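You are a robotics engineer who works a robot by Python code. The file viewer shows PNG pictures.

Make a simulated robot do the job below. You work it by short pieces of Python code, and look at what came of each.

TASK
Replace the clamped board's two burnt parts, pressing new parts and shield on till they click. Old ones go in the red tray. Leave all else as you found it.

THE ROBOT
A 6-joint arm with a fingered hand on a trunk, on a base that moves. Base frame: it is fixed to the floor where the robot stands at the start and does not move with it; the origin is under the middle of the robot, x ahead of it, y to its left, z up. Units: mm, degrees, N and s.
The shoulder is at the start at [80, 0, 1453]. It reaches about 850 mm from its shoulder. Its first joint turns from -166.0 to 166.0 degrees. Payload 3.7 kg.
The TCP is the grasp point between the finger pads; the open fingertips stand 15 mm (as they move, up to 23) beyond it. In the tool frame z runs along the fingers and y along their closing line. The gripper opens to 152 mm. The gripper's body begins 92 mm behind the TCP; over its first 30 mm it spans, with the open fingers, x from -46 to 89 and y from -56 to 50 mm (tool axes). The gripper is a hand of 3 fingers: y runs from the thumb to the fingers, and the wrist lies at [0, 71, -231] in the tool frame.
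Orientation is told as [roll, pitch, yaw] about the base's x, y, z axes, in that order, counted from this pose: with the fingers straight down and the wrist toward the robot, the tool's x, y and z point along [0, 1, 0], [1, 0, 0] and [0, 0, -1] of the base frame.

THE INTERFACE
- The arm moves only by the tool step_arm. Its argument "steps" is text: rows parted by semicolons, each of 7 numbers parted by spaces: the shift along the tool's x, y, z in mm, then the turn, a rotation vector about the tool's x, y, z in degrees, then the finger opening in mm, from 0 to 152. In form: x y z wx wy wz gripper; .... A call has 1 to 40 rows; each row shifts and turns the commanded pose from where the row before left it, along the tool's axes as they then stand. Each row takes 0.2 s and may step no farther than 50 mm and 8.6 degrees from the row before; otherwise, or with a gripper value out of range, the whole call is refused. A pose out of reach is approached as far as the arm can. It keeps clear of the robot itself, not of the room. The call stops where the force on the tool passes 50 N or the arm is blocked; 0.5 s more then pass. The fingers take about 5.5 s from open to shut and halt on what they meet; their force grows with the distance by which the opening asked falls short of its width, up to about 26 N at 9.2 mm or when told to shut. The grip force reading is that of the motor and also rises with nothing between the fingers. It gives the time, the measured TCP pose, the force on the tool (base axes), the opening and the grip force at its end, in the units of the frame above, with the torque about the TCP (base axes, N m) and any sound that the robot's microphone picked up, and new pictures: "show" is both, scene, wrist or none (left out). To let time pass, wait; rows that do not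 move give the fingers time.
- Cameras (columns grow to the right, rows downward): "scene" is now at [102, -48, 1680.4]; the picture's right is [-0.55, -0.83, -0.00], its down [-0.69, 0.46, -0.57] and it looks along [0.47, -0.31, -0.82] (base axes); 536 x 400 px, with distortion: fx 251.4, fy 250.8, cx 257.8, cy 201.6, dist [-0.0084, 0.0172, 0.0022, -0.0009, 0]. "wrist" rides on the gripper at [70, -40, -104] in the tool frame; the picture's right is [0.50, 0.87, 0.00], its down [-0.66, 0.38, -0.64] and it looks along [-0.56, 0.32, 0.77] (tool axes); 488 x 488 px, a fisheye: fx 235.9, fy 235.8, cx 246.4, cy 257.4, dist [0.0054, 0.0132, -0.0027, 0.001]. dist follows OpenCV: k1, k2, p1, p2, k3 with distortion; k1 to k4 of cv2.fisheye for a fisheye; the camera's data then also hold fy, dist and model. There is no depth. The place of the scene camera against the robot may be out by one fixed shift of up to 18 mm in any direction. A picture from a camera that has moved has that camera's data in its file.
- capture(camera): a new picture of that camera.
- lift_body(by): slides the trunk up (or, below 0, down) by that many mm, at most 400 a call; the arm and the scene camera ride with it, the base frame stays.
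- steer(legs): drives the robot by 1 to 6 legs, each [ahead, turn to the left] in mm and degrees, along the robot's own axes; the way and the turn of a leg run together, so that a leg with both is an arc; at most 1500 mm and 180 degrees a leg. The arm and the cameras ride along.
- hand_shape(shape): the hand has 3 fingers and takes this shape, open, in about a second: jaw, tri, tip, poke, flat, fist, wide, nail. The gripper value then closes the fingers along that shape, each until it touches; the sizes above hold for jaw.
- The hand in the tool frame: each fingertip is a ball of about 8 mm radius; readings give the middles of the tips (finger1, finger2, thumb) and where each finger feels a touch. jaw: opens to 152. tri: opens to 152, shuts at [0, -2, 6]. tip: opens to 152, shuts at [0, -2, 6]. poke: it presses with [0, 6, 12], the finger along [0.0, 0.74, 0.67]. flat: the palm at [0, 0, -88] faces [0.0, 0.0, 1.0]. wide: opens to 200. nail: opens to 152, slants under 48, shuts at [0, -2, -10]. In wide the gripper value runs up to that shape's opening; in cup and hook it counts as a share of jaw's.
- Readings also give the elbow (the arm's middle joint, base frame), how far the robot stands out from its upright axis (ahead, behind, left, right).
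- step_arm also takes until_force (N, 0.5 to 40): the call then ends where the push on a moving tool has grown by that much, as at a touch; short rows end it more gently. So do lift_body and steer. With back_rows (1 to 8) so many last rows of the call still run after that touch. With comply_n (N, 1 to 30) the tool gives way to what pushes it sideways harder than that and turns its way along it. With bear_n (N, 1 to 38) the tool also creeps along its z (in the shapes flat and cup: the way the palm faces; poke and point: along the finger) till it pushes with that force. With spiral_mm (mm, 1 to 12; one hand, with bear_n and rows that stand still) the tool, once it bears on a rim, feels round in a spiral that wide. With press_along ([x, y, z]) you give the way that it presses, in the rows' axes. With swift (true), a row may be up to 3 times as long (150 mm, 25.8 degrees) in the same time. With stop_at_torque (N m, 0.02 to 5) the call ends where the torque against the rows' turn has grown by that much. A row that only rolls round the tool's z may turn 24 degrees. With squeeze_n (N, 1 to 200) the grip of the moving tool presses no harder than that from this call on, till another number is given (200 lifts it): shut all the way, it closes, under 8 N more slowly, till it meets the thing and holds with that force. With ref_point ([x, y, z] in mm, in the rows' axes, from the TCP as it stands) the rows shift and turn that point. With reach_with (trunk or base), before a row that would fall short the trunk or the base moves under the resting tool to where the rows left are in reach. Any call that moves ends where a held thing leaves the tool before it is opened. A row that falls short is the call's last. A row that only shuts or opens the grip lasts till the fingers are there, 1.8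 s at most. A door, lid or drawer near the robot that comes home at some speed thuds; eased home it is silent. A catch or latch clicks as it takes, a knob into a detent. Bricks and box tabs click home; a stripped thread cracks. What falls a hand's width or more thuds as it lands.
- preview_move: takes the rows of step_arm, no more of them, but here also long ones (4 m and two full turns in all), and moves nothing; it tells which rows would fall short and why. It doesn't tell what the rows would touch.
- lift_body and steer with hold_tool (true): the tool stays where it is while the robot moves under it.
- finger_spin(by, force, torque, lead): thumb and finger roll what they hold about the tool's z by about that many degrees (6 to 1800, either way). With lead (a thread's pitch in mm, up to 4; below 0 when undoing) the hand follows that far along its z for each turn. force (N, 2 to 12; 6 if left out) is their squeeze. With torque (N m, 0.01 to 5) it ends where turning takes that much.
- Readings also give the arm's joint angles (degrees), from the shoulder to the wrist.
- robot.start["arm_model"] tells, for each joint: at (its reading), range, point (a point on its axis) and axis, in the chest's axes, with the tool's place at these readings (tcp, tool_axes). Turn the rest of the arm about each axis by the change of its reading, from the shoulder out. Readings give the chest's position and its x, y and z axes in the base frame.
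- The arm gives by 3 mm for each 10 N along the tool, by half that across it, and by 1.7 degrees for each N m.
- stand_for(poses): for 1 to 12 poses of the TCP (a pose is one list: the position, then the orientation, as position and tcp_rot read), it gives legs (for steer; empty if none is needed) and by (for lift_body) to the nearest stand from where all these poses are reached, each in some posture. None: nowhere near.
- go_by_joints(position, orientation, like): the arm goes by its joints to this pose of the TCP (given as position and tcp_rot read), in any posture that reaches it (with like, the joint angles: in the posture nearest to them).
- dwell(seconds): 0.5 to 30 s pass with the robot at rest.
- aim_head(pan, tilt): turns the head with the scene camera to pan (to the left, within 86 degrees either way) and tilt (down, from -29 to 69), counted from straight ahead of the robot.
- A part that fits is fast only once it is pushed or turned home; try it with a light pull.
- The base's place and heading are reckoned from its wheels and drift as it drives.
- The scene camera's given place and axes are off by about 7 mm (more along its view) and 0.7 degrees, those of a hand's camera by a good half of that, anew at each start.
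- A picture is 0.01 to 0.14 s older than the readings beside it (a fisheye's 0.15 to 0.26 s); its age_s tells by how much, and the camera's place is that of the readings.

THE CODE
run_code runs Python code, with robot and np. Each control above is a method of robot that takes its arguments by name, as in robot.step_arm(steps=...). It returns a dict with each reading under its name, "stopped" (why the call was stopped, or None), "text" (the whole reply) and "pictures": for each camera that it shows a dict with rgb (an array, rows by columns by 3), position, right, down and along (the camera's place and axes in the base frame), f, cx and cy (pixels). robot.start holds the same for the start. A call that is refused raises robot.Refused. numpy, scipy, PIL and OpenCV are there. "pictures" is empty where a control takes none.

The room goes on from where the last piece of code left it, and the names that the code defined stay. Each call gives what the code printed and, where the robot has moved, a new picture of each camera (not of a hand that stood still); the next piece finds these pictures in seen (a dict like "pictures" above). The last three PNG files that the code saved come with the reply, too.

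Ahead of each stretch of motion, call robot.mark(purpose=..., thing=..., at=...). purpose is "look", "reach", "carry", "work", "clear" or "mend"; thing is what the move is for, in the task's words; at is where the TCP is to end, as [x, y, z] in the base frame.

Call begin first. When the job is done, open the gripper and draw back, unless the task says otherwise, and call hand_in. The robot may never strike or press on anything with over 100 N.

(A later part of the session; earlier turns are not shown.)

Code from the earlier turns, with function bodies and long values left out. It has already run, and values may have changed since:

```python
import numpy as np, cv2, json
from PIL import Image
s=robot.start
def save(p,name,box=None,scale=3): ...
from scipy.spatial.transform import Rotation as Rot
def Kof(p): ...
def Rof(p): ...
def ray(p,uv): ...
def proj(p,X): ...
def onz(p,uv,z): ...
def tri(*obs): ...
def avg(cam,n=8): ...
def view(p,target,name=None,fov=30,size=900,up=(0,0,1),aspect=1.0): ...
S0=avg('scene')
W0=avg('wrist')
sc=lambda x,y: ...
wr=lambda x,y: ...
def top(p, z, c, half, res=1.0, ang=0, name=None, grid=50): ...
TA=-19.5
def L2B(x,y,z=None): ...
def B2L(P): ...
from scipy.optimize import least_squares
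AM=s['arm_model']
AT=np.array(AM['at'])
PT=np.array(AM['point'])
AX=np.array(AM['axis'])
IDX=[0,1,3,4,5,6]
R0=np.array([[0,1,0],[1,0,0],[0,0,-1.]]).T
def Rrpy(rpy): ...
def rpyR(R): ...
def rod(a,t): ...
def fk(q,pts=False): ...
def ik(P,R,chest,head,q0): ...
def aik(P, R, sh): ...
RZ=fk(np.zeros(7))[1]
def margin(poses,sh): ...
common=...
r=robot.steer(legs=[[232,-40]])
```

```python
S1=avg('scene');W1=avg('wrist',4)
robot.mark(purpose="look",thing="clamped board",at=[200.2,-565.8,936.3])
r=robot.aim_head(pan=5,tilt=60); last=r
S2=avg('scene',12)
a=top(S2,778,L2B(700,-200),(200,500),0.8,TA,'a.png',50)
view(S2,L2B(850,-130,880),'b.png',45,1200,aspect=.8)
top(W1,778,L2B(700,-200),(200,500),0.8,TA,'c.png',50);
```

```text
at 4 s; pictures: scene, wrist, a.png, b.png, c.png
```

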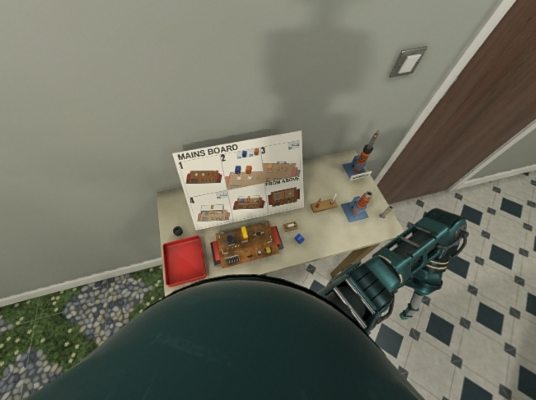

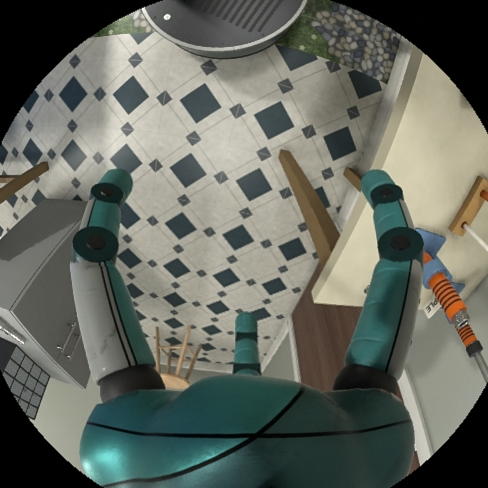

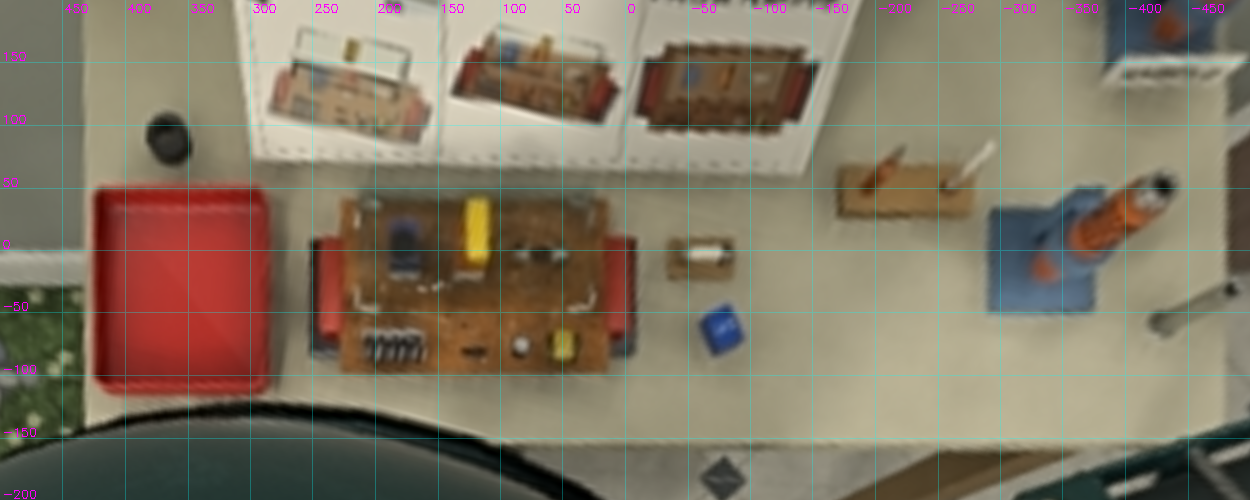

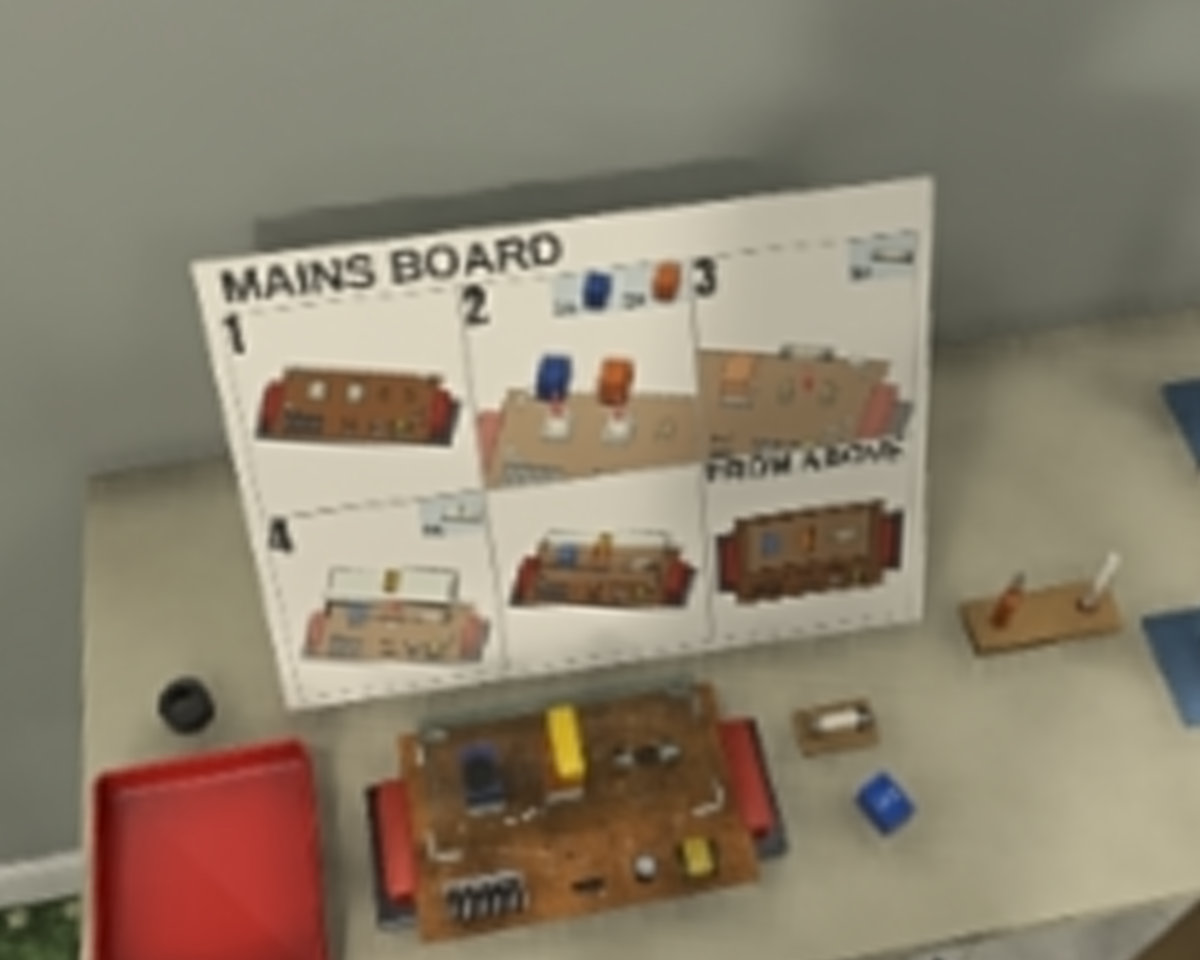

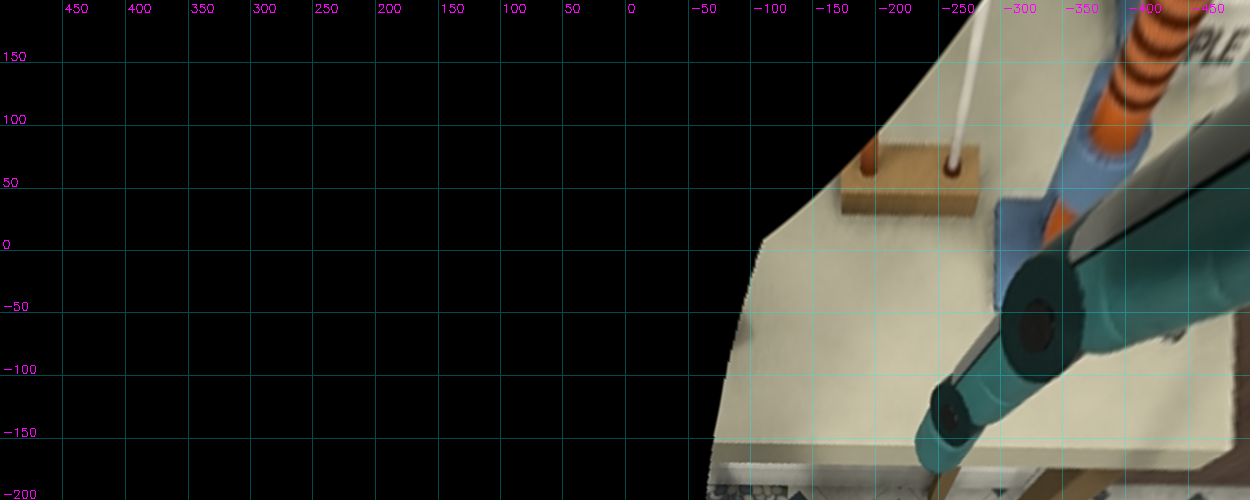

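```python
from scipy.interpolate import PchipInterpolator
def cur(): return np.array(last['position'],float),Rrpy(last['tcp_rot'])
def curL():
    P,R=cur(); e=rpyR(rod(np.array([0,0,1.]),np.radians(-TA))@R); return np.r_[B2L(P),e[2],e[0],e[1]]
def poseL(w):
    w=list(w)+[0,0]; return L2B(*w[:3]),rod(np.array([0,0,1.]),np.radians(TA))@Rrpy([w[4],w[5],w[3]])
def shoulder():
    return np.array(last['chest position'])+80*np.array(last['chest axes'][0])
def plan(wps,g,v=35,w=7,n=None,start=None,ease=True):
    w0=curL() if start is None else np.array((list(start)+[0,0])[:6],float)
    W=[w0]+[np.array((list(x)+[0,0])[:6],float) for x in wps]
    W[0][3]+=360*np.round((W[1][3]-W[0][3])/360); W=np.array(W)
    d=np.maximum(np.linalg.norm(np.diff(W[:,:3],axis=0),axis=1)/v,np.linalg.norm(np.diff(W[:,3:],axis=0),axis=1)/w)+1e-6
    t=np.r_[0,np.cumsum(d)]; f=PchipInterpolator(t,W,axis=0)
    N=n or max(1,int(np.ceil(t[-1]))+(2 if ease and t[-1]>1.5 else 0))
    sp=np.ones(N)
    if ease and N>=4: sp[0]=sp[-1]=.35; sp[1]=sp[-2]=.7
    tt=np.cumsum(sp)/sp.sum()*t[-1]
    P,R=poseL(W[0]); rows=[];qs=[]
    for i,x in enumerate(tt):
        P2,R2=poseL(f(x)); gi=g if np.isscalar(g) else g[0]+(g[1]-g[0])*(i+1)/N
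        rows.append(np.r_[R.T@(P2-P),Rot.from_matrix(R.T@R2).as_rotvec(degrees=True),gi]); P,R=P2,R2
        qs.append(aik(P,R,shoulder()))
    return np.array(rows),qs
def fmt(rows): return "; ".join(" ".join("%.3f"%v for v in r) for r in rows)
def brief(r):
    print('L',curL().round(1),'F',r['ft_force'],'T',r['ft_torque'],'w',r['gripper_width'],'gf',r['gripper_force'],'t',r['time_s'])
    skip=('time_s','position','tcp_rot','ft_force','ft_torque','gripper_width','gripper_force','elbow','trunk','robot x','stands','chest axes','head')
    print('   '+' | '.join(l for l in r['text'].split('\n') if not l.startswith(skip)))
def run(rows,**kw):
    global last
    last=robot.step_arm(steps=fmt(rows),**kw); brief(last); return last
def chk(qs):
    if any(q is None for q in qs): print('OUT OF REACH');return False
    Q=np.array(qs); print('pitch min %.0f roll %.0f..%.0f reach max %.0f'%(Q[:,4].min(),Q[:,5].min(),Q[:,5].max(),Q[:,6].max())); return True
def go(wps,g,v=35,w=7,n=None,start=None,ease=True,**kw):
    rows,qs=plan(wps,g,v,w,n,start,ease); chk(qs); return run(rows,**kw)
def mark(purpose,thing,w): robot.mark(purpose=purpose,thing=thing,at=[float(round(v,1)) for v in L2B(*w[:3])])
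print(curL(),B2L(shoulder()))
rows,qs=plan([(520,-330,940,25),(615,-170,940,70)],70,v=35,w=7)
print(len(rows)); chk(qs); print(robot.preview_move(steps=fmt(rows))['text'])
mark('reach','shield',(615,-170,940))
run(rows)
W2=avg('wrist',8)
save(W2,'a.png',None,2.2)
```

```text
[ 3.78409613e+02 -4.64953304e+02  9.34200000e+02 -2.00000000e+01
  1.00000000e-01  0.00000000e+00] [ 301.62134993  -28.47394768 1453.392     ]
15
pitch min -117 roll -97..-63 reach max 557
would fall short: row 2, 3 (row 2: joint 5 at its end (1 is at the shoulder); short by 23.0 mm and 5.0 degrees; another posture of the arm reaches the last pose; with reach_with the robot looks for a place from which the rows are in reach)
fingertips at the last pose, as now bent (base frame): [[494.0, -288.0, 934.0], [606.0, -381.0, 934.0], [470.0, -431.0, 935.0]]
L [ 387.4 -460.5  934.2  -17.5    0.     0. ] F [-0.1, 0.0, -0.5] T [-0.02, 0.03, -0.01] w 122.9 gf 0.2 t 4.7
   shape: jaw | fingertips: [[55.7, 31.2, 6.4], [-56.5, 31.8, 7.2], [0.3, -68.1, 7.1]] | joint angles: [51.2, 32.7, 0.0, 60.6, -34.9, -115.1, -62.7] | out of reach, approached as far as the arm can: row 2 (row 2: joint 5 at its end (1 is at the shoulder); short by 23.0 mm and 5.0 degrees) | joints allow a turn about the tool's z of: [0.0, -110.0] | chest position: [212.9, -76.5, 1453.4]
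at 5 s; pictures: scene, wrist, a.png
```

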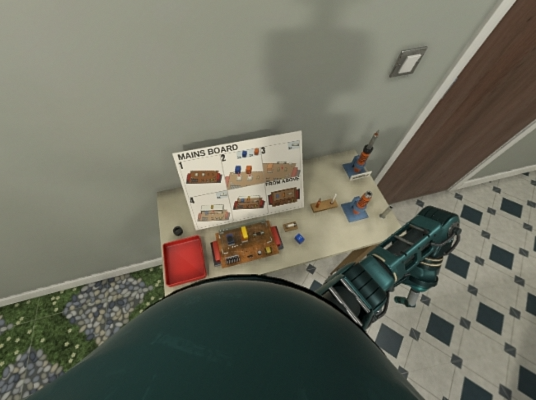

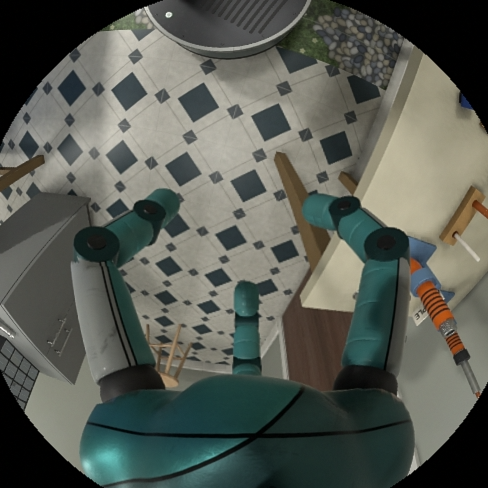

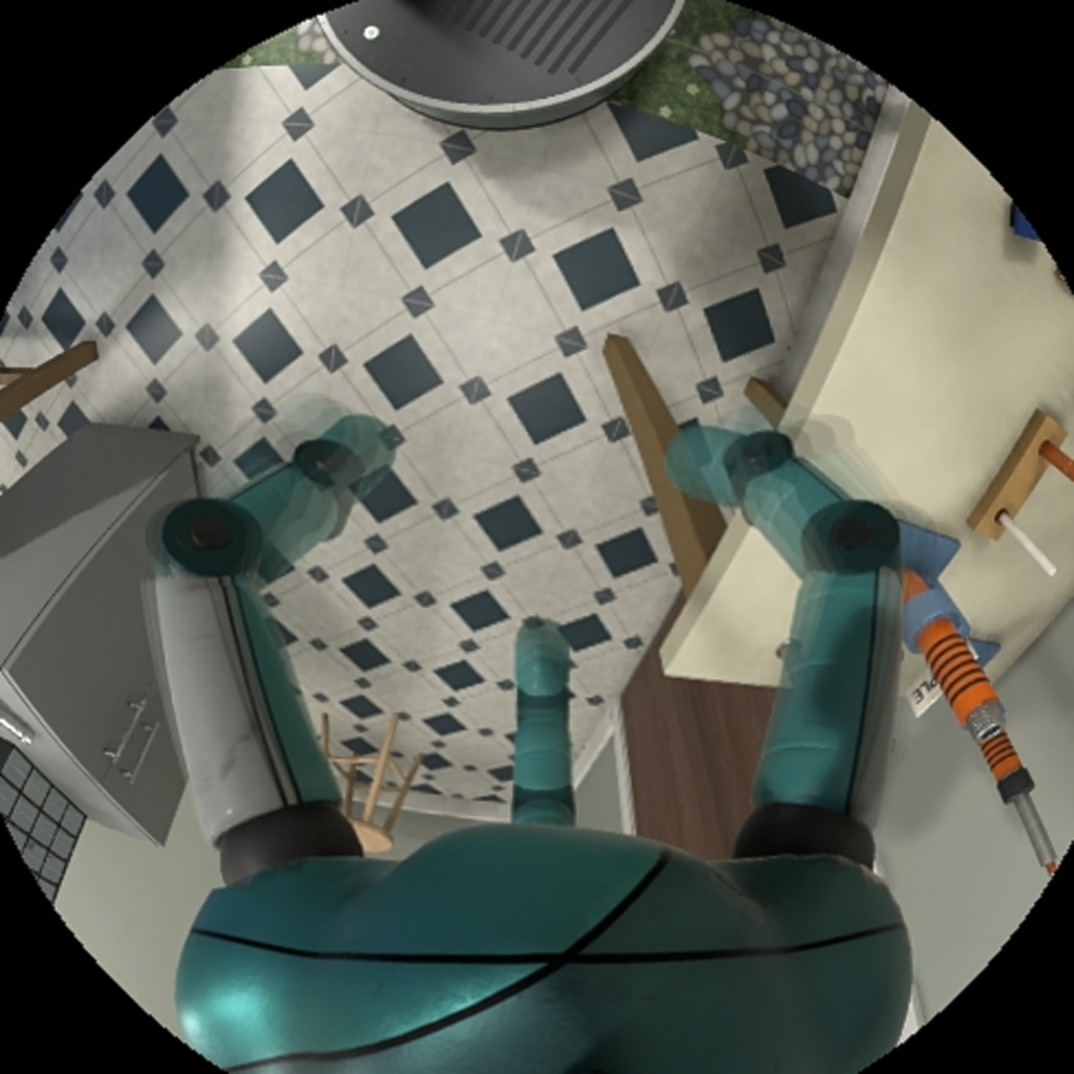

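```python
def go(wps,g,v=35,w=7,n=None,start=None,ease=True,force=False,**kw):
    rows,qs=plan(wps,g,v,w,n,start,ease); chk(qs)
    t=robot.preview_move(steps=fmt(rows))['text']
    if 'would fall short: row' in t and not force: print('NOT RUN',t); return None
    return run(rows,**kw)
mark('reach','shield',(625,-160,925))
r=go([(420,-440,927,0),(530,-320,925,42),(625,-160,925,72)],70)
if r:
    W2=avg('wrist',8); save(W2,'a.png',None,2.2)
```

```text
pitch min -114 roll -96..-64 reach max 557
L [ 6.262e+02 -1.593e+02  9.256e+02  7.190e+01 -2.000e-01  2.000e-01] F [-0.2, 0.6, -0.7] T [0.01, 0.0, 0.01] w 69.7 gf 0.0 t 9.1
   shape: jaw | fingertips: [[36.7, 21.8, 5.3], [-37.0, 21.4, 6.1], [-0.4, -42.7, 6.5]] | joint angles: [-9.8, 9.4, 0.0, 95.5, -41.7, -106.1, -93.9] | joints allow a turn about the tool's z of: [10.0, -80.0] | chest position: [213.2, -76.1, 1453.4]
at 9 s; pictures: scene, wrist, a.png
```

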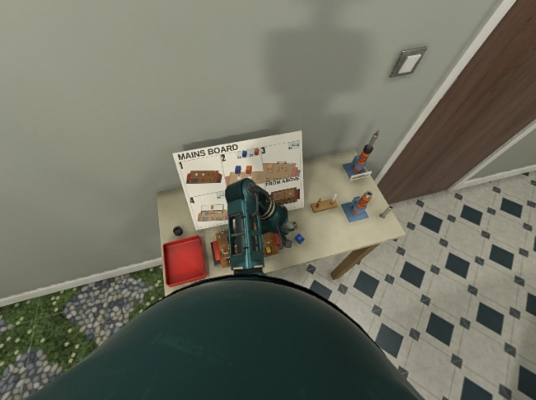

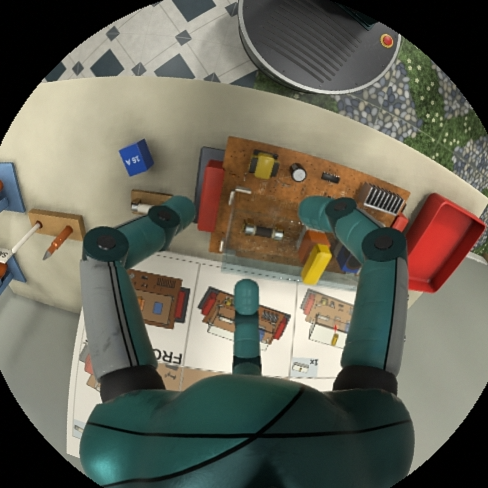

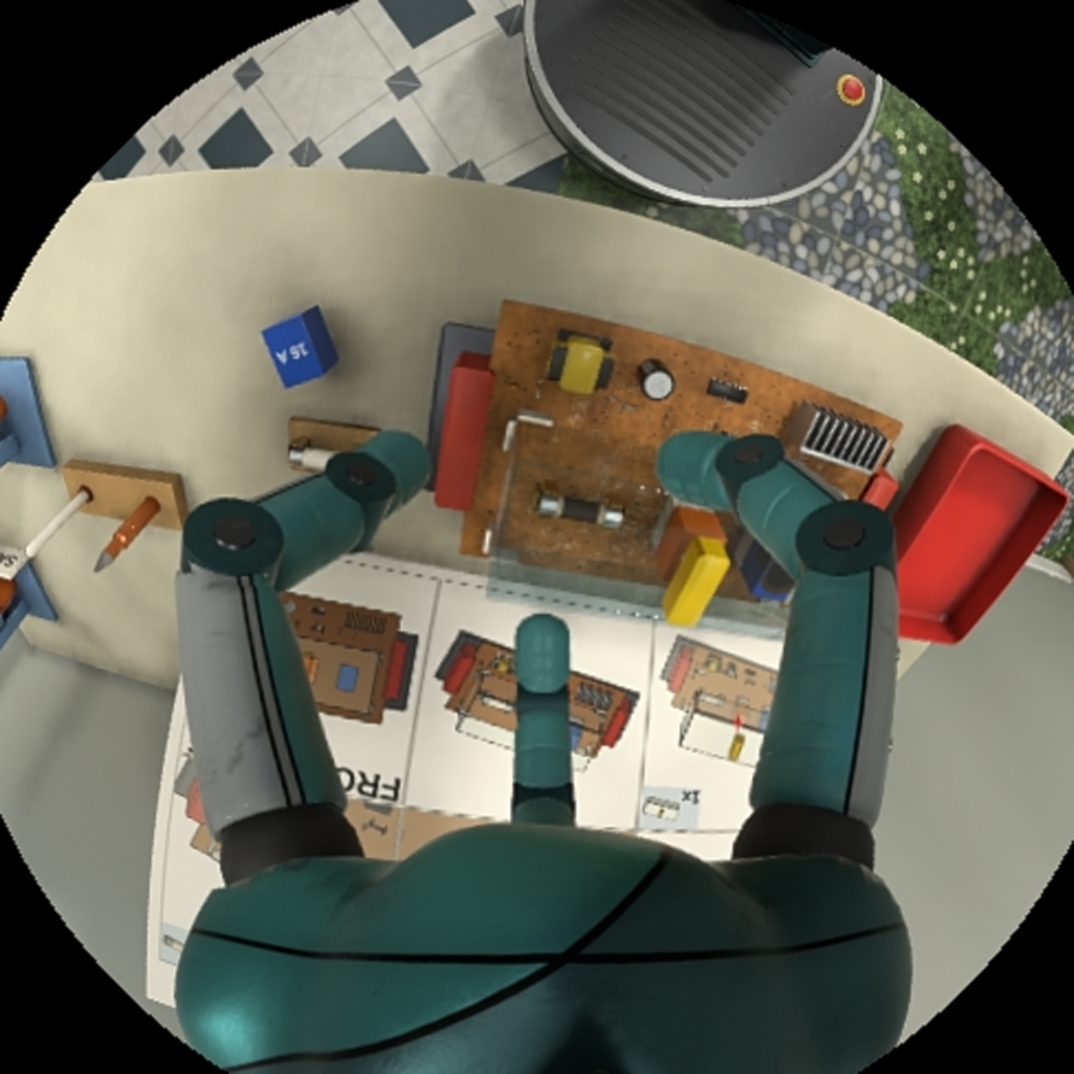

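```python
np.set_printoptions(suppress=True,precision=2,linewidth=160)
mark('reach','shield',(685,-85,905))
r=go([(685,-85,905,90)],56)
W3=avg('wrist',8)
upx=L2B(1,0,0)
V2=view(W2,L2B(690,-80,830),'a.png',50,1100,up=upx,aspect=.75)
V3=view(W3,L2B(690,-80,830),'b.png',70,1100,up=upx,aspect=.75)
```

```text
pitch min -105 roll -94..-94 reach max 498
L [683.8 -85.  905.9  89.7   0.1  -0.1] F [0.5, -0.6, 0.1] T [0.02, 0.01, -0.02] w 54.9 gf 0.0 t 10.6
   shape: jaw | fingertips: [[30.7, 17.5, 6.0], [-30.6, 18.5, 6.0], [0.0, -36.6, 6.5]] | joint angles: [-22.2, 14.6, 0.0, 84.0, -40.3, -98.1, -93.9] | joints allow a turn about the tool's z of: [30.0, -70.0] | chest position: [213.4, -76.2, 1453.4]
at 11 s; pictures: scene, wrist, a.png, b.png
```

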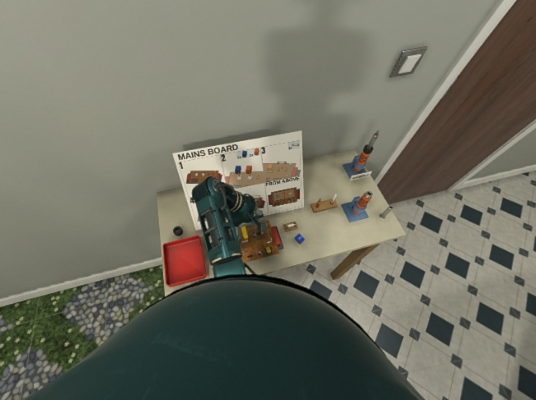

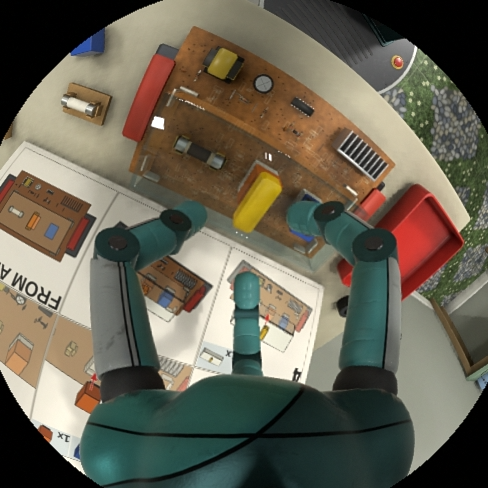

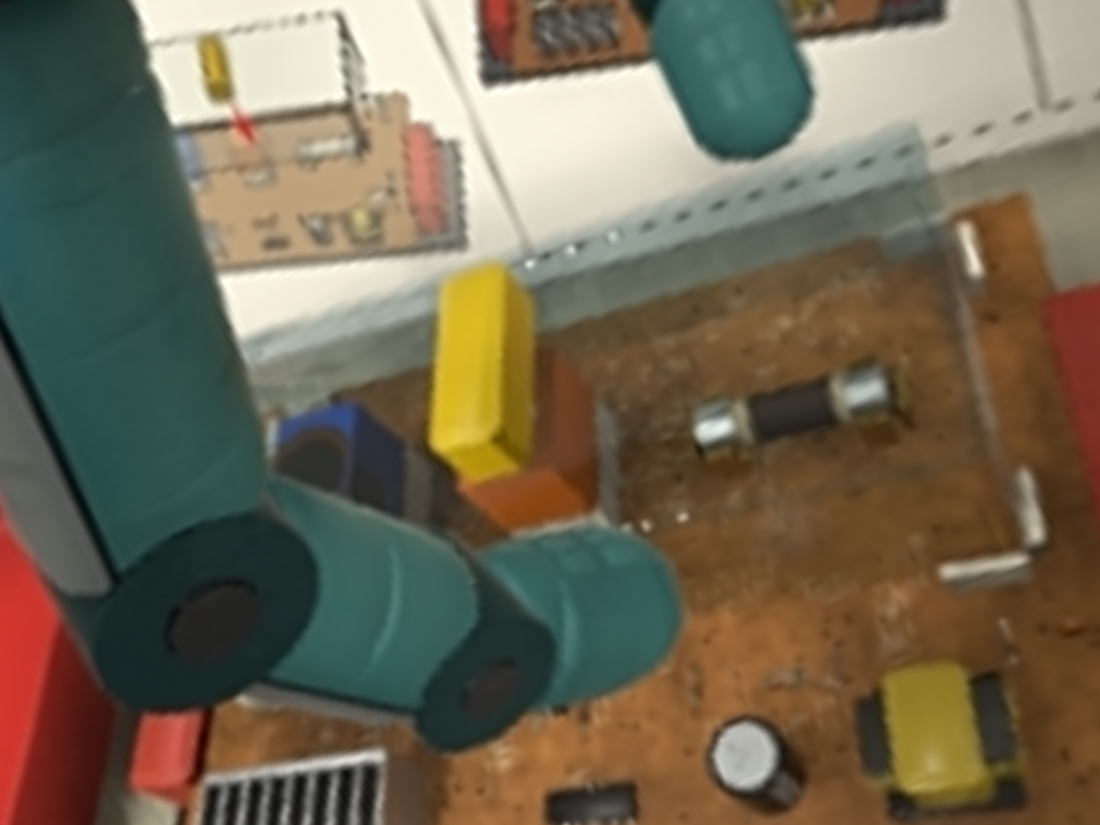

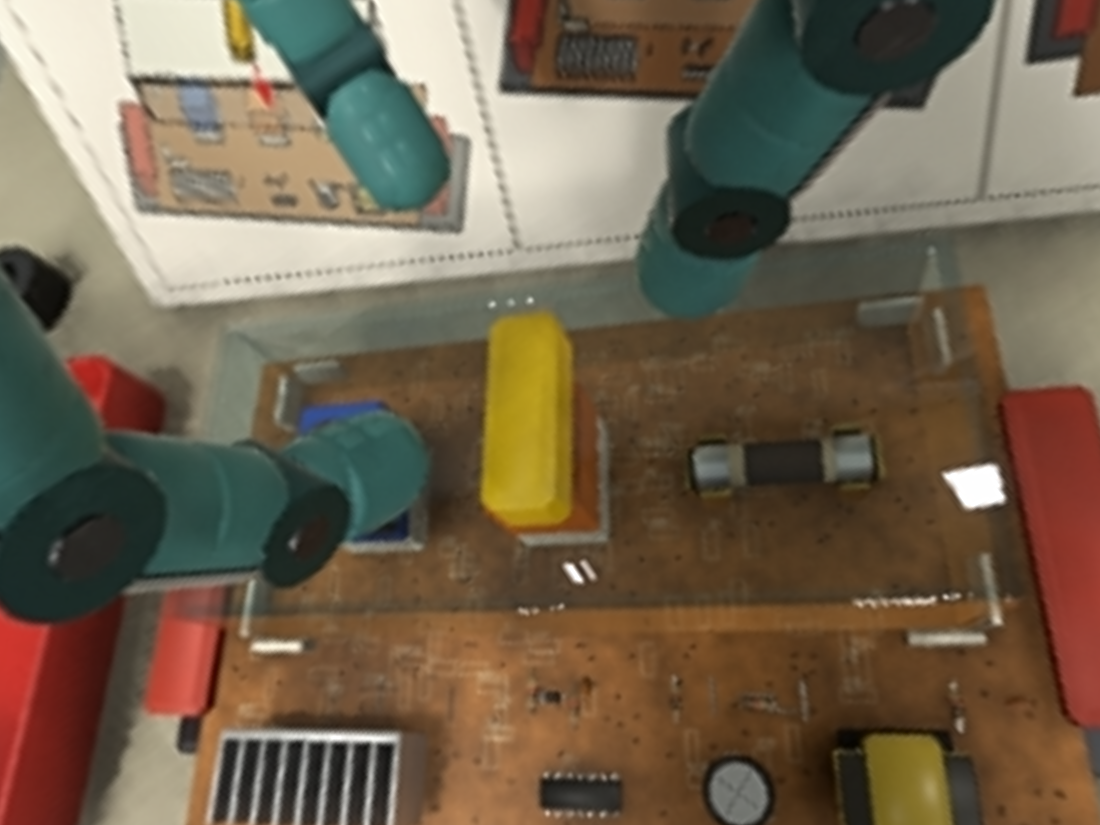

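```python
W3['state']={k:v for k,v in last.items() if k not in('pictures',)}
def T(name,*obs):
    X,e=tri(*obs); print(name,B2L(X).round(1),e); return B2L(X)
T('knob far-left top',(V2,(443,280)),(V3,(490,321)))
T('knob near-left top',(V2,(430,447)),(V3,(481,507)))
T('knob near-right top',(V2,(497,442)),(V3,(555,508)))
T('knob far-right top',(V2,(502,265)),(V3,(552,315)))
T('knob near-right bottom',(V2,(523,470)),(V3,(571,524)))
T('board BR',(V2,(1027,193)),(V3,(985,284)))
T('cap',(V2,(745,755)),(V3,(738,793)))
T('fuse mid',(V2,(792,409)),(V3,(783,463)))
T('heatsink corner',(V2,(386,750)),(V3,(402,733)))
T('guide FR',(V2,(940,573)),(V3,(908,639)))
T('shield top BR',(V2,(915,121)),(V3,(940,228)))
for nm,p in (('a.png',W2),('b.png',W3)):
    top(p,796,L2B(670,-130),(110,190),0.3,TA,nm,20)
im=cv2.resize(W3['rgb'].astype(np.uint8),None,fx=6,fy=6,interpolation=cv2.INTER_CUBIC)
P,R=cur()
for t in last['fingertips']:
    X=P+R@np.array(t); u=proj(W3,X); rad=8/np.linalg.norm(X-W3['position'])*W3['f']
    cv2.circle(im,tuple(((u+.5)*6-.5).round().astype(int).tolist()),int(rad*6),(255,0,0),1)
Image.fromarray(im[170*6:320*6,160*6:340*6]).save('c.png')
print(R.T@(W3['position']-P),R.T@Rof(W3))
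```

```text
knob far-left top [690.1 -81.3 879.8] [array([-2.5,  2.7]), array([ 2.6, -2.3])]
knob near-left top [652.2 -81.7 881.8] [array([-4.4,  3.3]), array([ 4.4, -3. ])]
knob near-right top [651.5 -94.  879.7] [array([-1.6,  1.5]), array([ 1.7, -1.3])]
knob far-right top [690.4 -93.4 878.7] [array([-1.9,  2.4]), array([ 2. , -2.1])]
knob near-right bottom [650.5 -94.7 871. ] [array([-0.6,  0.6]), array([ 0.6, -0.5])]
board BR [ 712.4 -185.   829.3] [array([-0.9,  2. ]), array([ 1.2, -1.6])]
cap [ 605.1 -120.2  842. ] [array([-4.7,  4.1]), array([ 4.2, -3.4])]
fuse mid [ 669.4 -134.9  839.4] [array([-2. ,  2.7]), array([ 2. , -2.1])]
heatsink corner [615.2 -51.5 842.8] [array([-2.3,  1.2]), array([ 2.1, -1.2])]
guide FR [ 632.7 -155.   836.1] [array([-3.8,  4.6]), array([ 3.8, -3.4])]
shield top BR [ 708.7 -168.9  862. ] [array([-1.4,  3.6]), array([ 2.1, -3. ])]
[  68.5   -41.21 -102.35] [[ 0.5  -0.66 -0.56]
 [ 0.87  0.38  0.32]
 [-0.   -0.64  0.77]]
at 11 s; pictures: a.png, b.png, c.png
```

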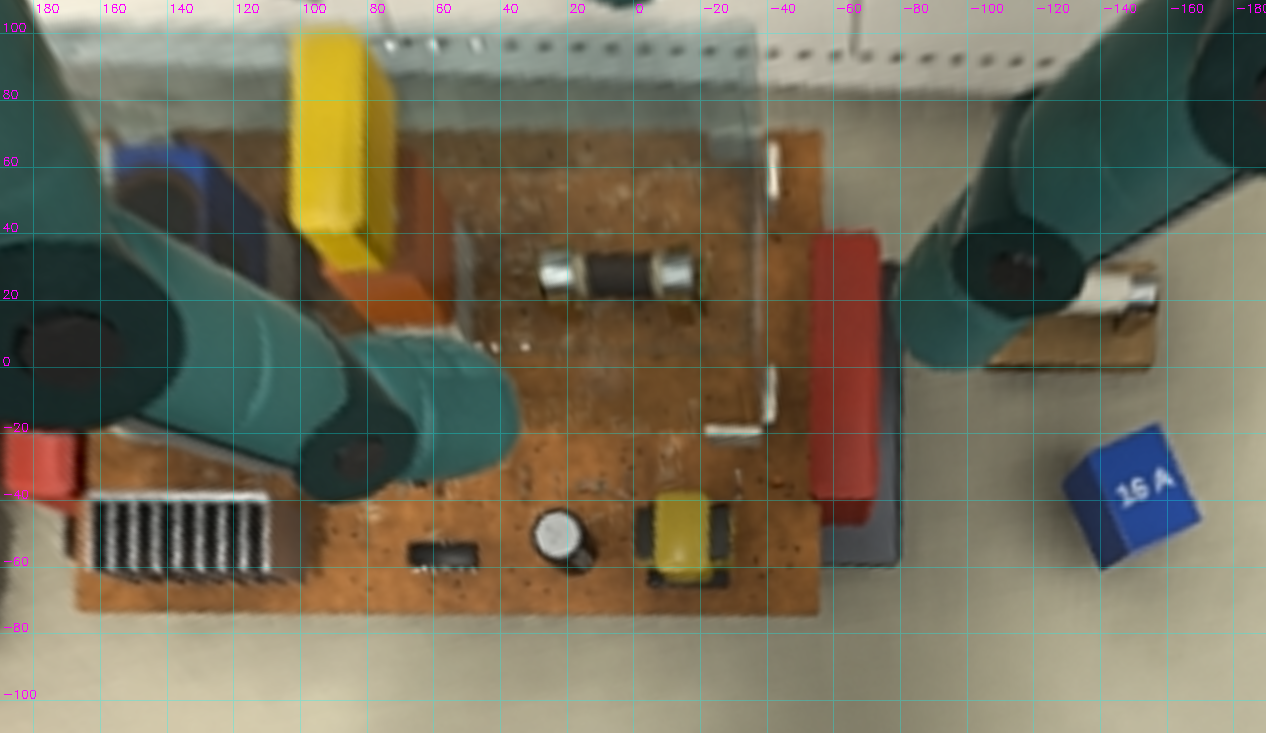

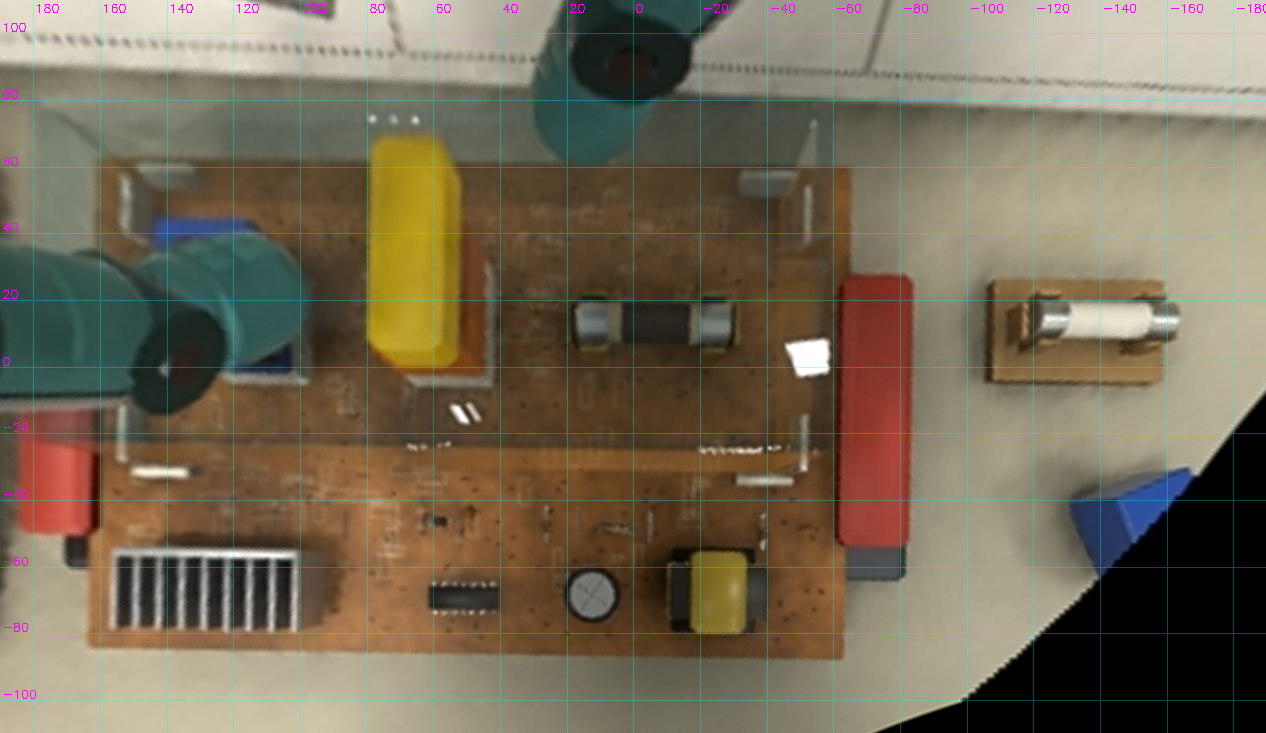

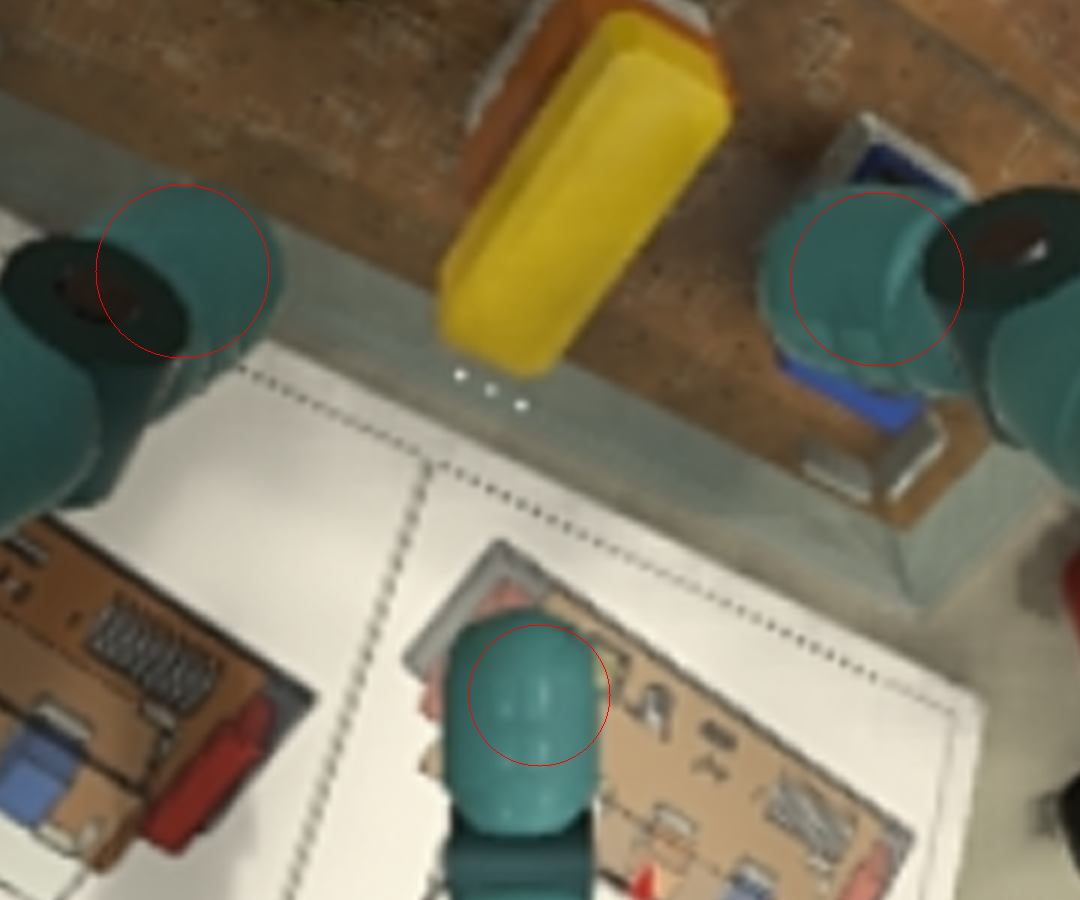

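```python
for i in range(3):
    c=robot.capture(camera='wrist'); print(c['text'],c['pictures']['wrist']['position'],c['pictures']['wrist']['along'])
print(last['position'],last['tcp_rot'],W3['position'],W2['position'])
print(B2L(W2['position']),B2L(W3['position']))
print(seen['wrist']['position'])
save(W3,'a.png',None,2.4)
a=top(W2,790,L2B(660,-250),(130,450),0.7,TA,None,50)
b=top(W3,790,L2B(660,-250),(130,450),0.7,TA,None,50)
c=top(W1,790,L2B(660,-250),(130,450),0.7,TA,None,50)
d=top(S2,790,L2B(660,-250),(130,450),0.7,TA,None,50)
Image.fromarray(np.vstack([a,b,c,d])).save('b.png')
```

```text
taken [ 537.9 -324.2 1008.3] [ 0.63  0.12 -0.77]
taken [ 537.9 -324.2 1008.3] [ 0.63  0.12 -0.77]
taken [ 537.9 -324.2 1008.3] [ 0.63  0.12 -0.77]
[616.2, -308.4, 905.9] [0.1, -0.1, 70.2] [ 537.9 -324.2 1008.3] [ 459.2 -349.6 1027.7]
[ 549.56 -176.26 1027.7 ] [ 615.27 -126.05 1008.3 ]
[ 537.9 -324.2 1008.3]
at 11 s; pictures: a.png, b.png
```

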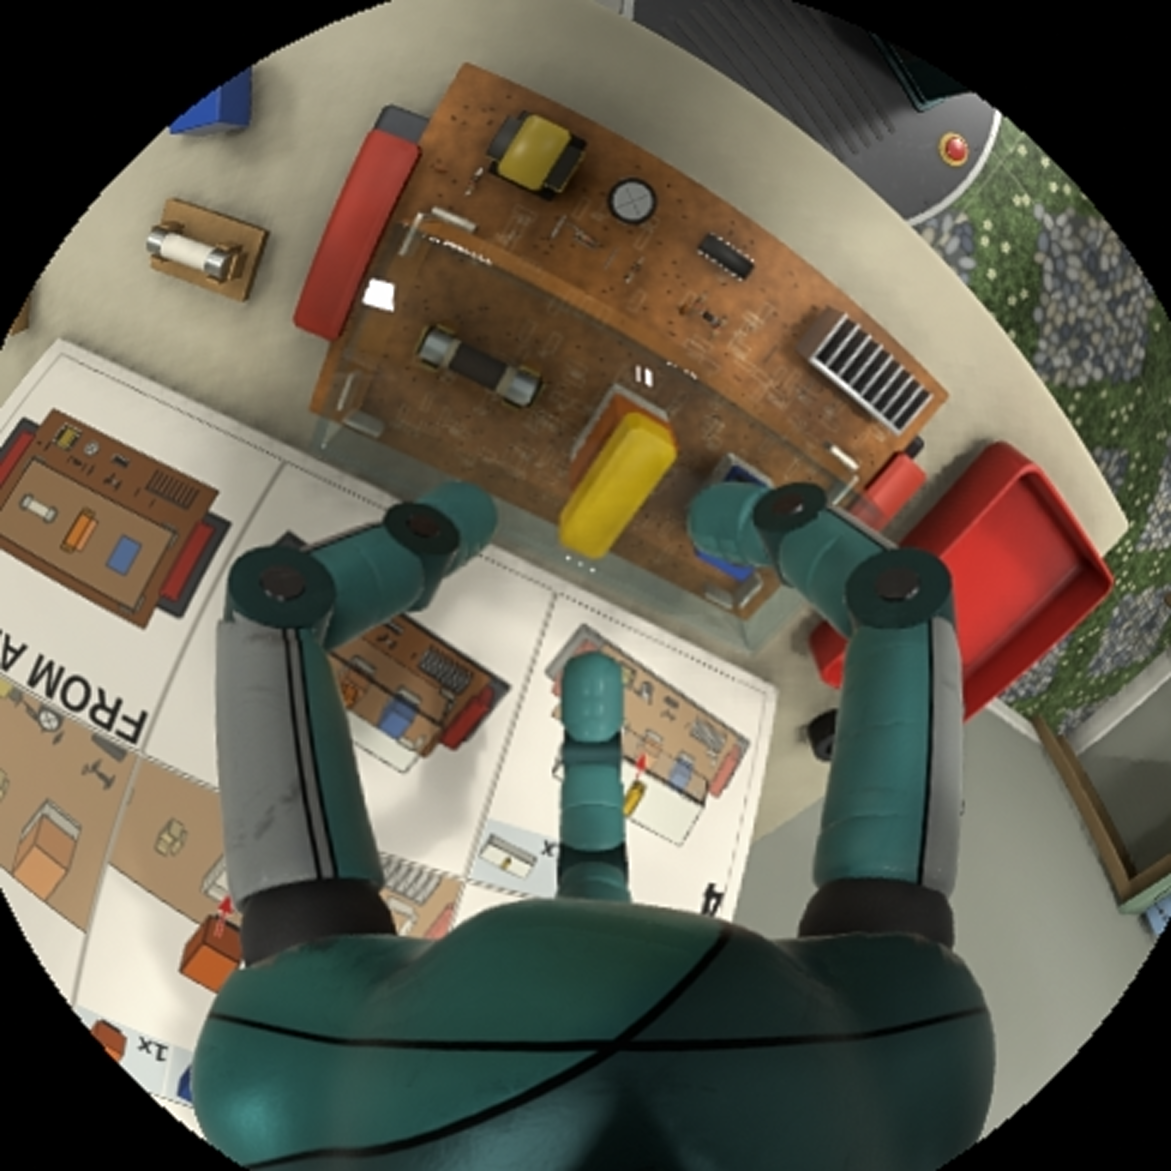

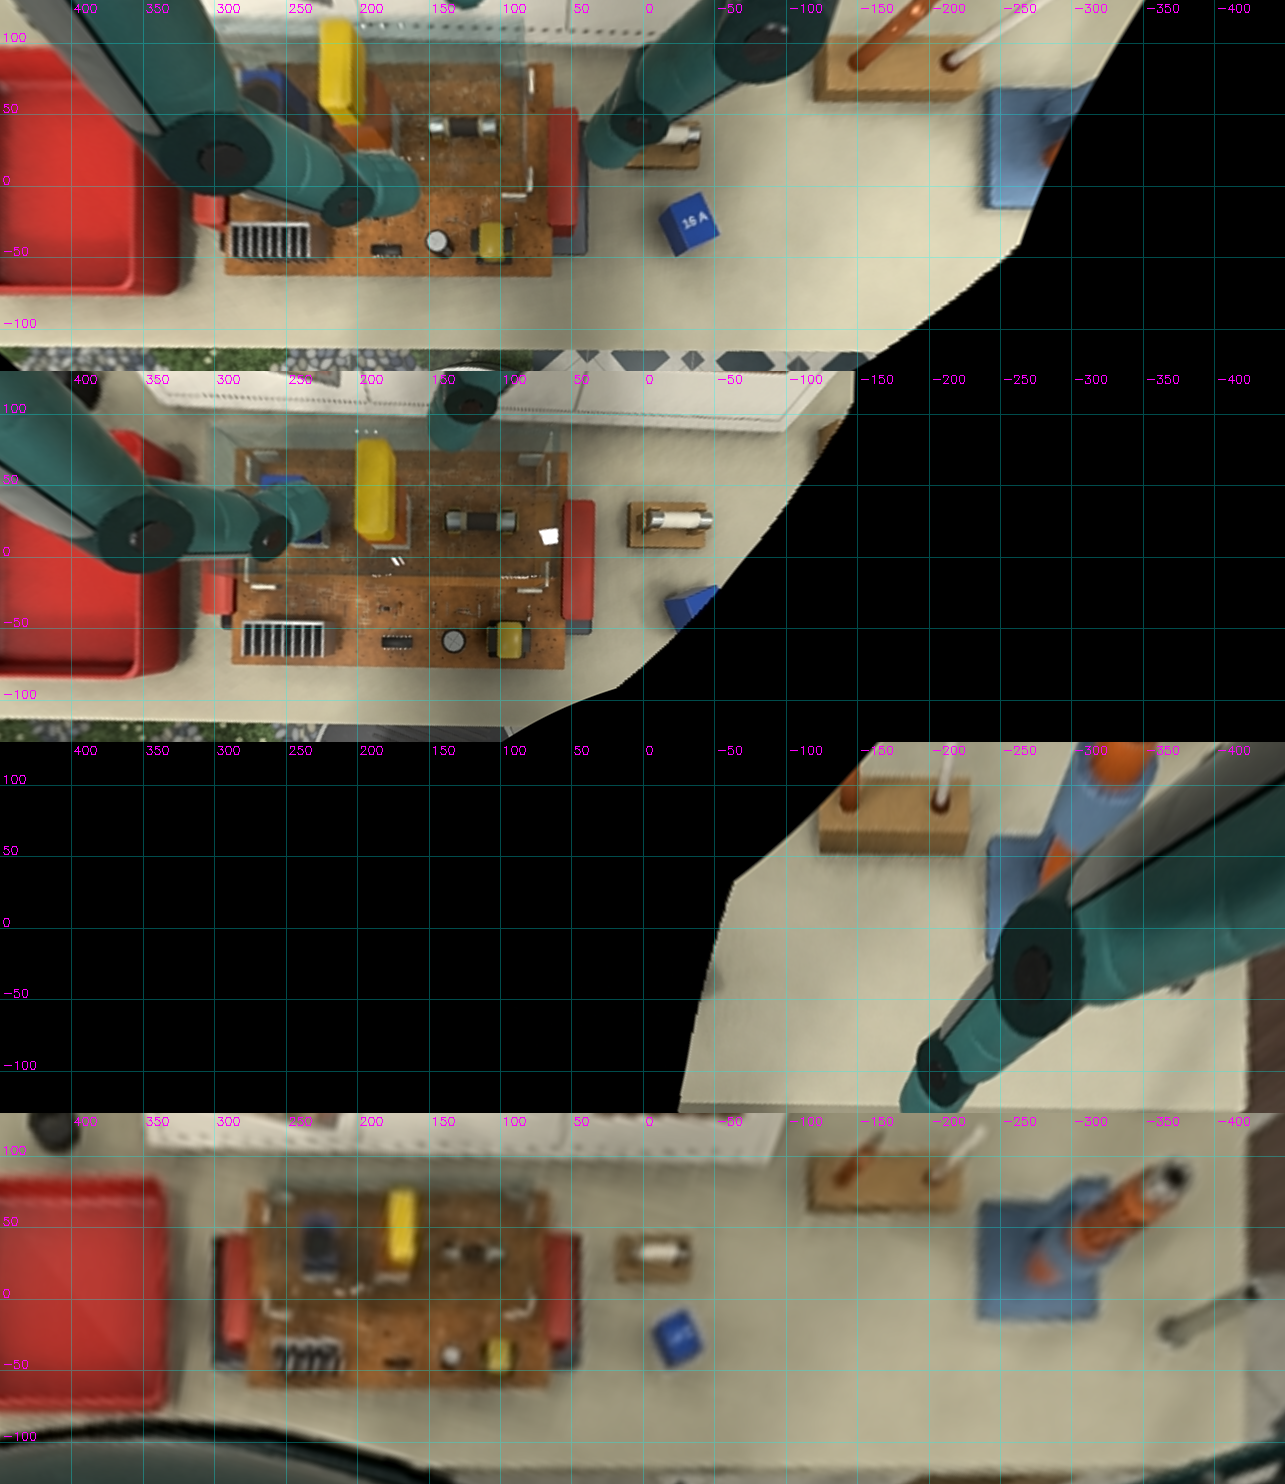

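```python
RL=rod(np.array([0,0,1.]),np.radians(TA))  # local->base
def ortho(p,o,eu,ev,W,H,res):
    u,v=np.meshgrid(np.arange(W),np.arange(H))
    X=(np.array(o)+u[...,None]*res*np.array(eu)+v[...,None]*res*np.array(ev))@RL.T
    m=proj(p,X.reshape(-1,3)).reshape(H,W,2).astype(np.float32)
    rgb=np.array(p['rgb']).astype(np.float32)
    im=cv2.remap(rgb,m[...,0],m[...,1],cv2.INTER_CUBIC)
    ok=cv2.remap(validmask(p).astype(np.float32),m[...,0],m[...,1],cv2.INTER_LINEAR)>.99
    return im,m,ok
def validmask(p):
    if 'mask' in p: return p['mask']
    rgb=np.array(p['rgb']).astype(float); r,g,b=rgb[...,0],rgb[...,1],rgb[...,2]
    teal=((g>r*1.3)&(b>r*1.2)&(g>b*0.85)).astype(np.uint8)
    teal=cv2.morphologyEx(teal,cv2.MORPH_OPEN,np.ones((3,3)))
    teal=cv2.morphologyEx(teal,cv2.MORPH_CLOSE,cv2.getStructuringElement(2,(21,21)))
    teal=cv2.dilate(teal,np.ones((5,5)))
    u,v=np.meshgrid(np.arange(488),np.arange(488))
    p['mask']=(teal==0)&(np.hypot(u-246.4,v-257.4)<265)&(u>1)&(v>1)&(u<486)&(v<486)
    return p['mask']
def match(pa,pb,o,eu,ev,W,H,res,hw=14,sr=40,n=150,th=.85):
    A,ma,oa=ortho(pa,o,eu,ev,W,H,res);B,mb,ob=ortho(pb,o,eu,ev,W,H,res)
    A=A.mean(2);B=B.mean(2)
    ea=cv2.erode(oa.astype(np.uint8),np.ones((2*hw+1,2*hw+1)),borderValue=0);eb=cv2.erode(ob.astype(np.uint8),np.ones((2*hw+1,2*hw+1)),borderValue=0)
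    pts=cv2.goodFeaturesToTrack(A,n,0.001,hw,mask=ea,blockSize=7); out=[]
    if pts is None: return out
    for x,y in pts.reshape(-1,2).astype(int):
        x0,y0=max(0,x-hw-sr),max(0,y-hw-sr)
        c=cv2.matchTemplate(B[y0:y+hw+sr+1,x0:x+hw+sr+1],A[y-hw:y+hw+1,x-hw:x+hw+1],cv2.TM_CCOEFF_NORMED)
        j,i=np.unravel_index(c.argmax(),c.shape)
        if c[j,i]<th or i in(0,c.shape[1]-1) or j in(0,c.shape[0]-1) or not eb[y0+j+hw,x0+i+hw]: continue
        dx=.5*(c[j,i-1]-c[j,i+1])/(c[j,i-1]-2*c[j,i]+c[j,i+1]); dy=.5*(c[j-1,i]-c[j+1,i])/(c[j-1,i]-2*c[j,i]+c[j+1,i])
        xb,yb=x0+i+hw+dx,y0+j+hw+dy
        ub=np.array([cv2.getRectSubPix(np.ascontiguousarray(mb[...,k]),(1,1),(float(xb),float(yb)))[0,0] for k in (0,1)])
        out.append((ma[y,x].astype(float),ub.astype(float),c[j,i],(xb-x)*res,(yb-y)*res))
    return out
def hplane(z,x1,y1,x0,y0,res): return ((x1,y1,z),(0,-1,0),(-1,0,0),int((y1-y0)/res),int((x1-x0)/res),res)
mb_=match(W2,W3,*hplane(822,740,60,570,-320,.5),hw=12,sr=25)
mf_=match(W2,W3,*hplane(0,700,1500,-400,-800,4),hw=16,sr=14,th=.8)
print(len(mb_),len(mf_)); print(np.array([m[2:] for m in mf_]).round(1)[:30])
print(T('sheet TL',(S0,np.array([170+78/8,105+187/8])),(S2,np.array([172.5,153]))))
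print(T('sheet BL',(W3,np.array([777/2.4,688/2.4])),(S2,np.array([196,230]))))
```

```text
70 6
[[  0.9  -4.5  -1.8]
 [  1.   -4.3  -4.3]
 [  1.   11.1  24.3]
 [  0.9  13.   23.7]
 [  0.9 -15.2  43.7]
 [  0.9   8.7  23.9]]
sheet TL [ 911.    87.4 1068.3] [array([-0.1, -0. ]), array([0.2, 0. ])]
[ 910.98   87.4  1068.3 ]
sheet BL [771.2  94.5 782.5] [array([ 0.4, -0.5]), array([ 0. , -0.3])]
[771.17  94.55 782.5 ]
at 11 s; pictures: none, as the robot has not moved
```

```python
from scipy.sparse import lil_matrix
def splane(res=.6): return ((771+250*np.sin(np.radians(25)),110,783+250*np.cos(np.radians(25))),(0,-1,0),(-np.sin(np.radians(25)),0,-np.cos(np.radians(25))),int(480/res),int(265/res),res)
ms_=match(W2,W3,*splane(),hw=14,sr=15); print(len(ms_))
Rs=Rrpy(s['tcp_rot']); print(Rs.T@(s['pictures']['wrist']['position']-s['position']),(Rs.T@Rof(s['pictures']['wrist'])).round(4).tolist())
# nominal mount
c30,s30=np.cos(np.radians(30)),.5; c40,s40=np.cos(np.radians(40)),np.sin(np.radians(40))
RM=np.array([[s30,c30,0],[-c30*c40,s30*c40,-s40],[-c30*s40,s30*s40,c40]]).T; TM=np.array([69.7,-40.2,-104.])
# fingertip silhouettes
def tipfit(p,tip,show=None):
    q=dict(p); q.update(position=TM,right=RM[:,0],down=RM[:,1],along=RM[:,2]); return proj(q,tip)
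for p,t,nm in ((W0,s['fingertips'],'a.png'),(W2,[[36.7,21.8,5.3],[-37.0,21.4,6.1],[-0.4,-42.7,6.5]],'b.png')):
    ims=[]
    for tip in t:
        u=tipfit(p,tip); x0,y0=(u.round()-25).astype(int)
        im=cv2.resize(p['rgb'][y0:y0+50,x0:x0+50].astype(np.uint8),None,fx=8,fy=8,interpolation=cv2.INTER_CUBIC)
        cv2.circle(im,tuple(((u-[x0,y0]+.5)*8-.5).round().astype(int).tolist()),int(8*8.7/np.linalg.norm(tip-TM)*236),(255,0,0),1); ims.append(im)
    Image.fromarray(np.hstack(ims)).save(nm)
a=view(W1,L2B(720,-450,800),None,40,640); b=view(W2,L2B(720,-450,800),None,40,640); V1a,V2a=a,b
Image.fromarray(np.hstack([a['rgb'],b['rgb']])).save('c.png')
```

```text
45
[  69.6   -39.88 -103.73] [[0.4997, -0.6623, -0.5583], [0.8662, 0.3811, 0.323], [-0.0011, -0.6451, 0.7642]]
at 11 s; pictures: a.png, b.png, c.png
```

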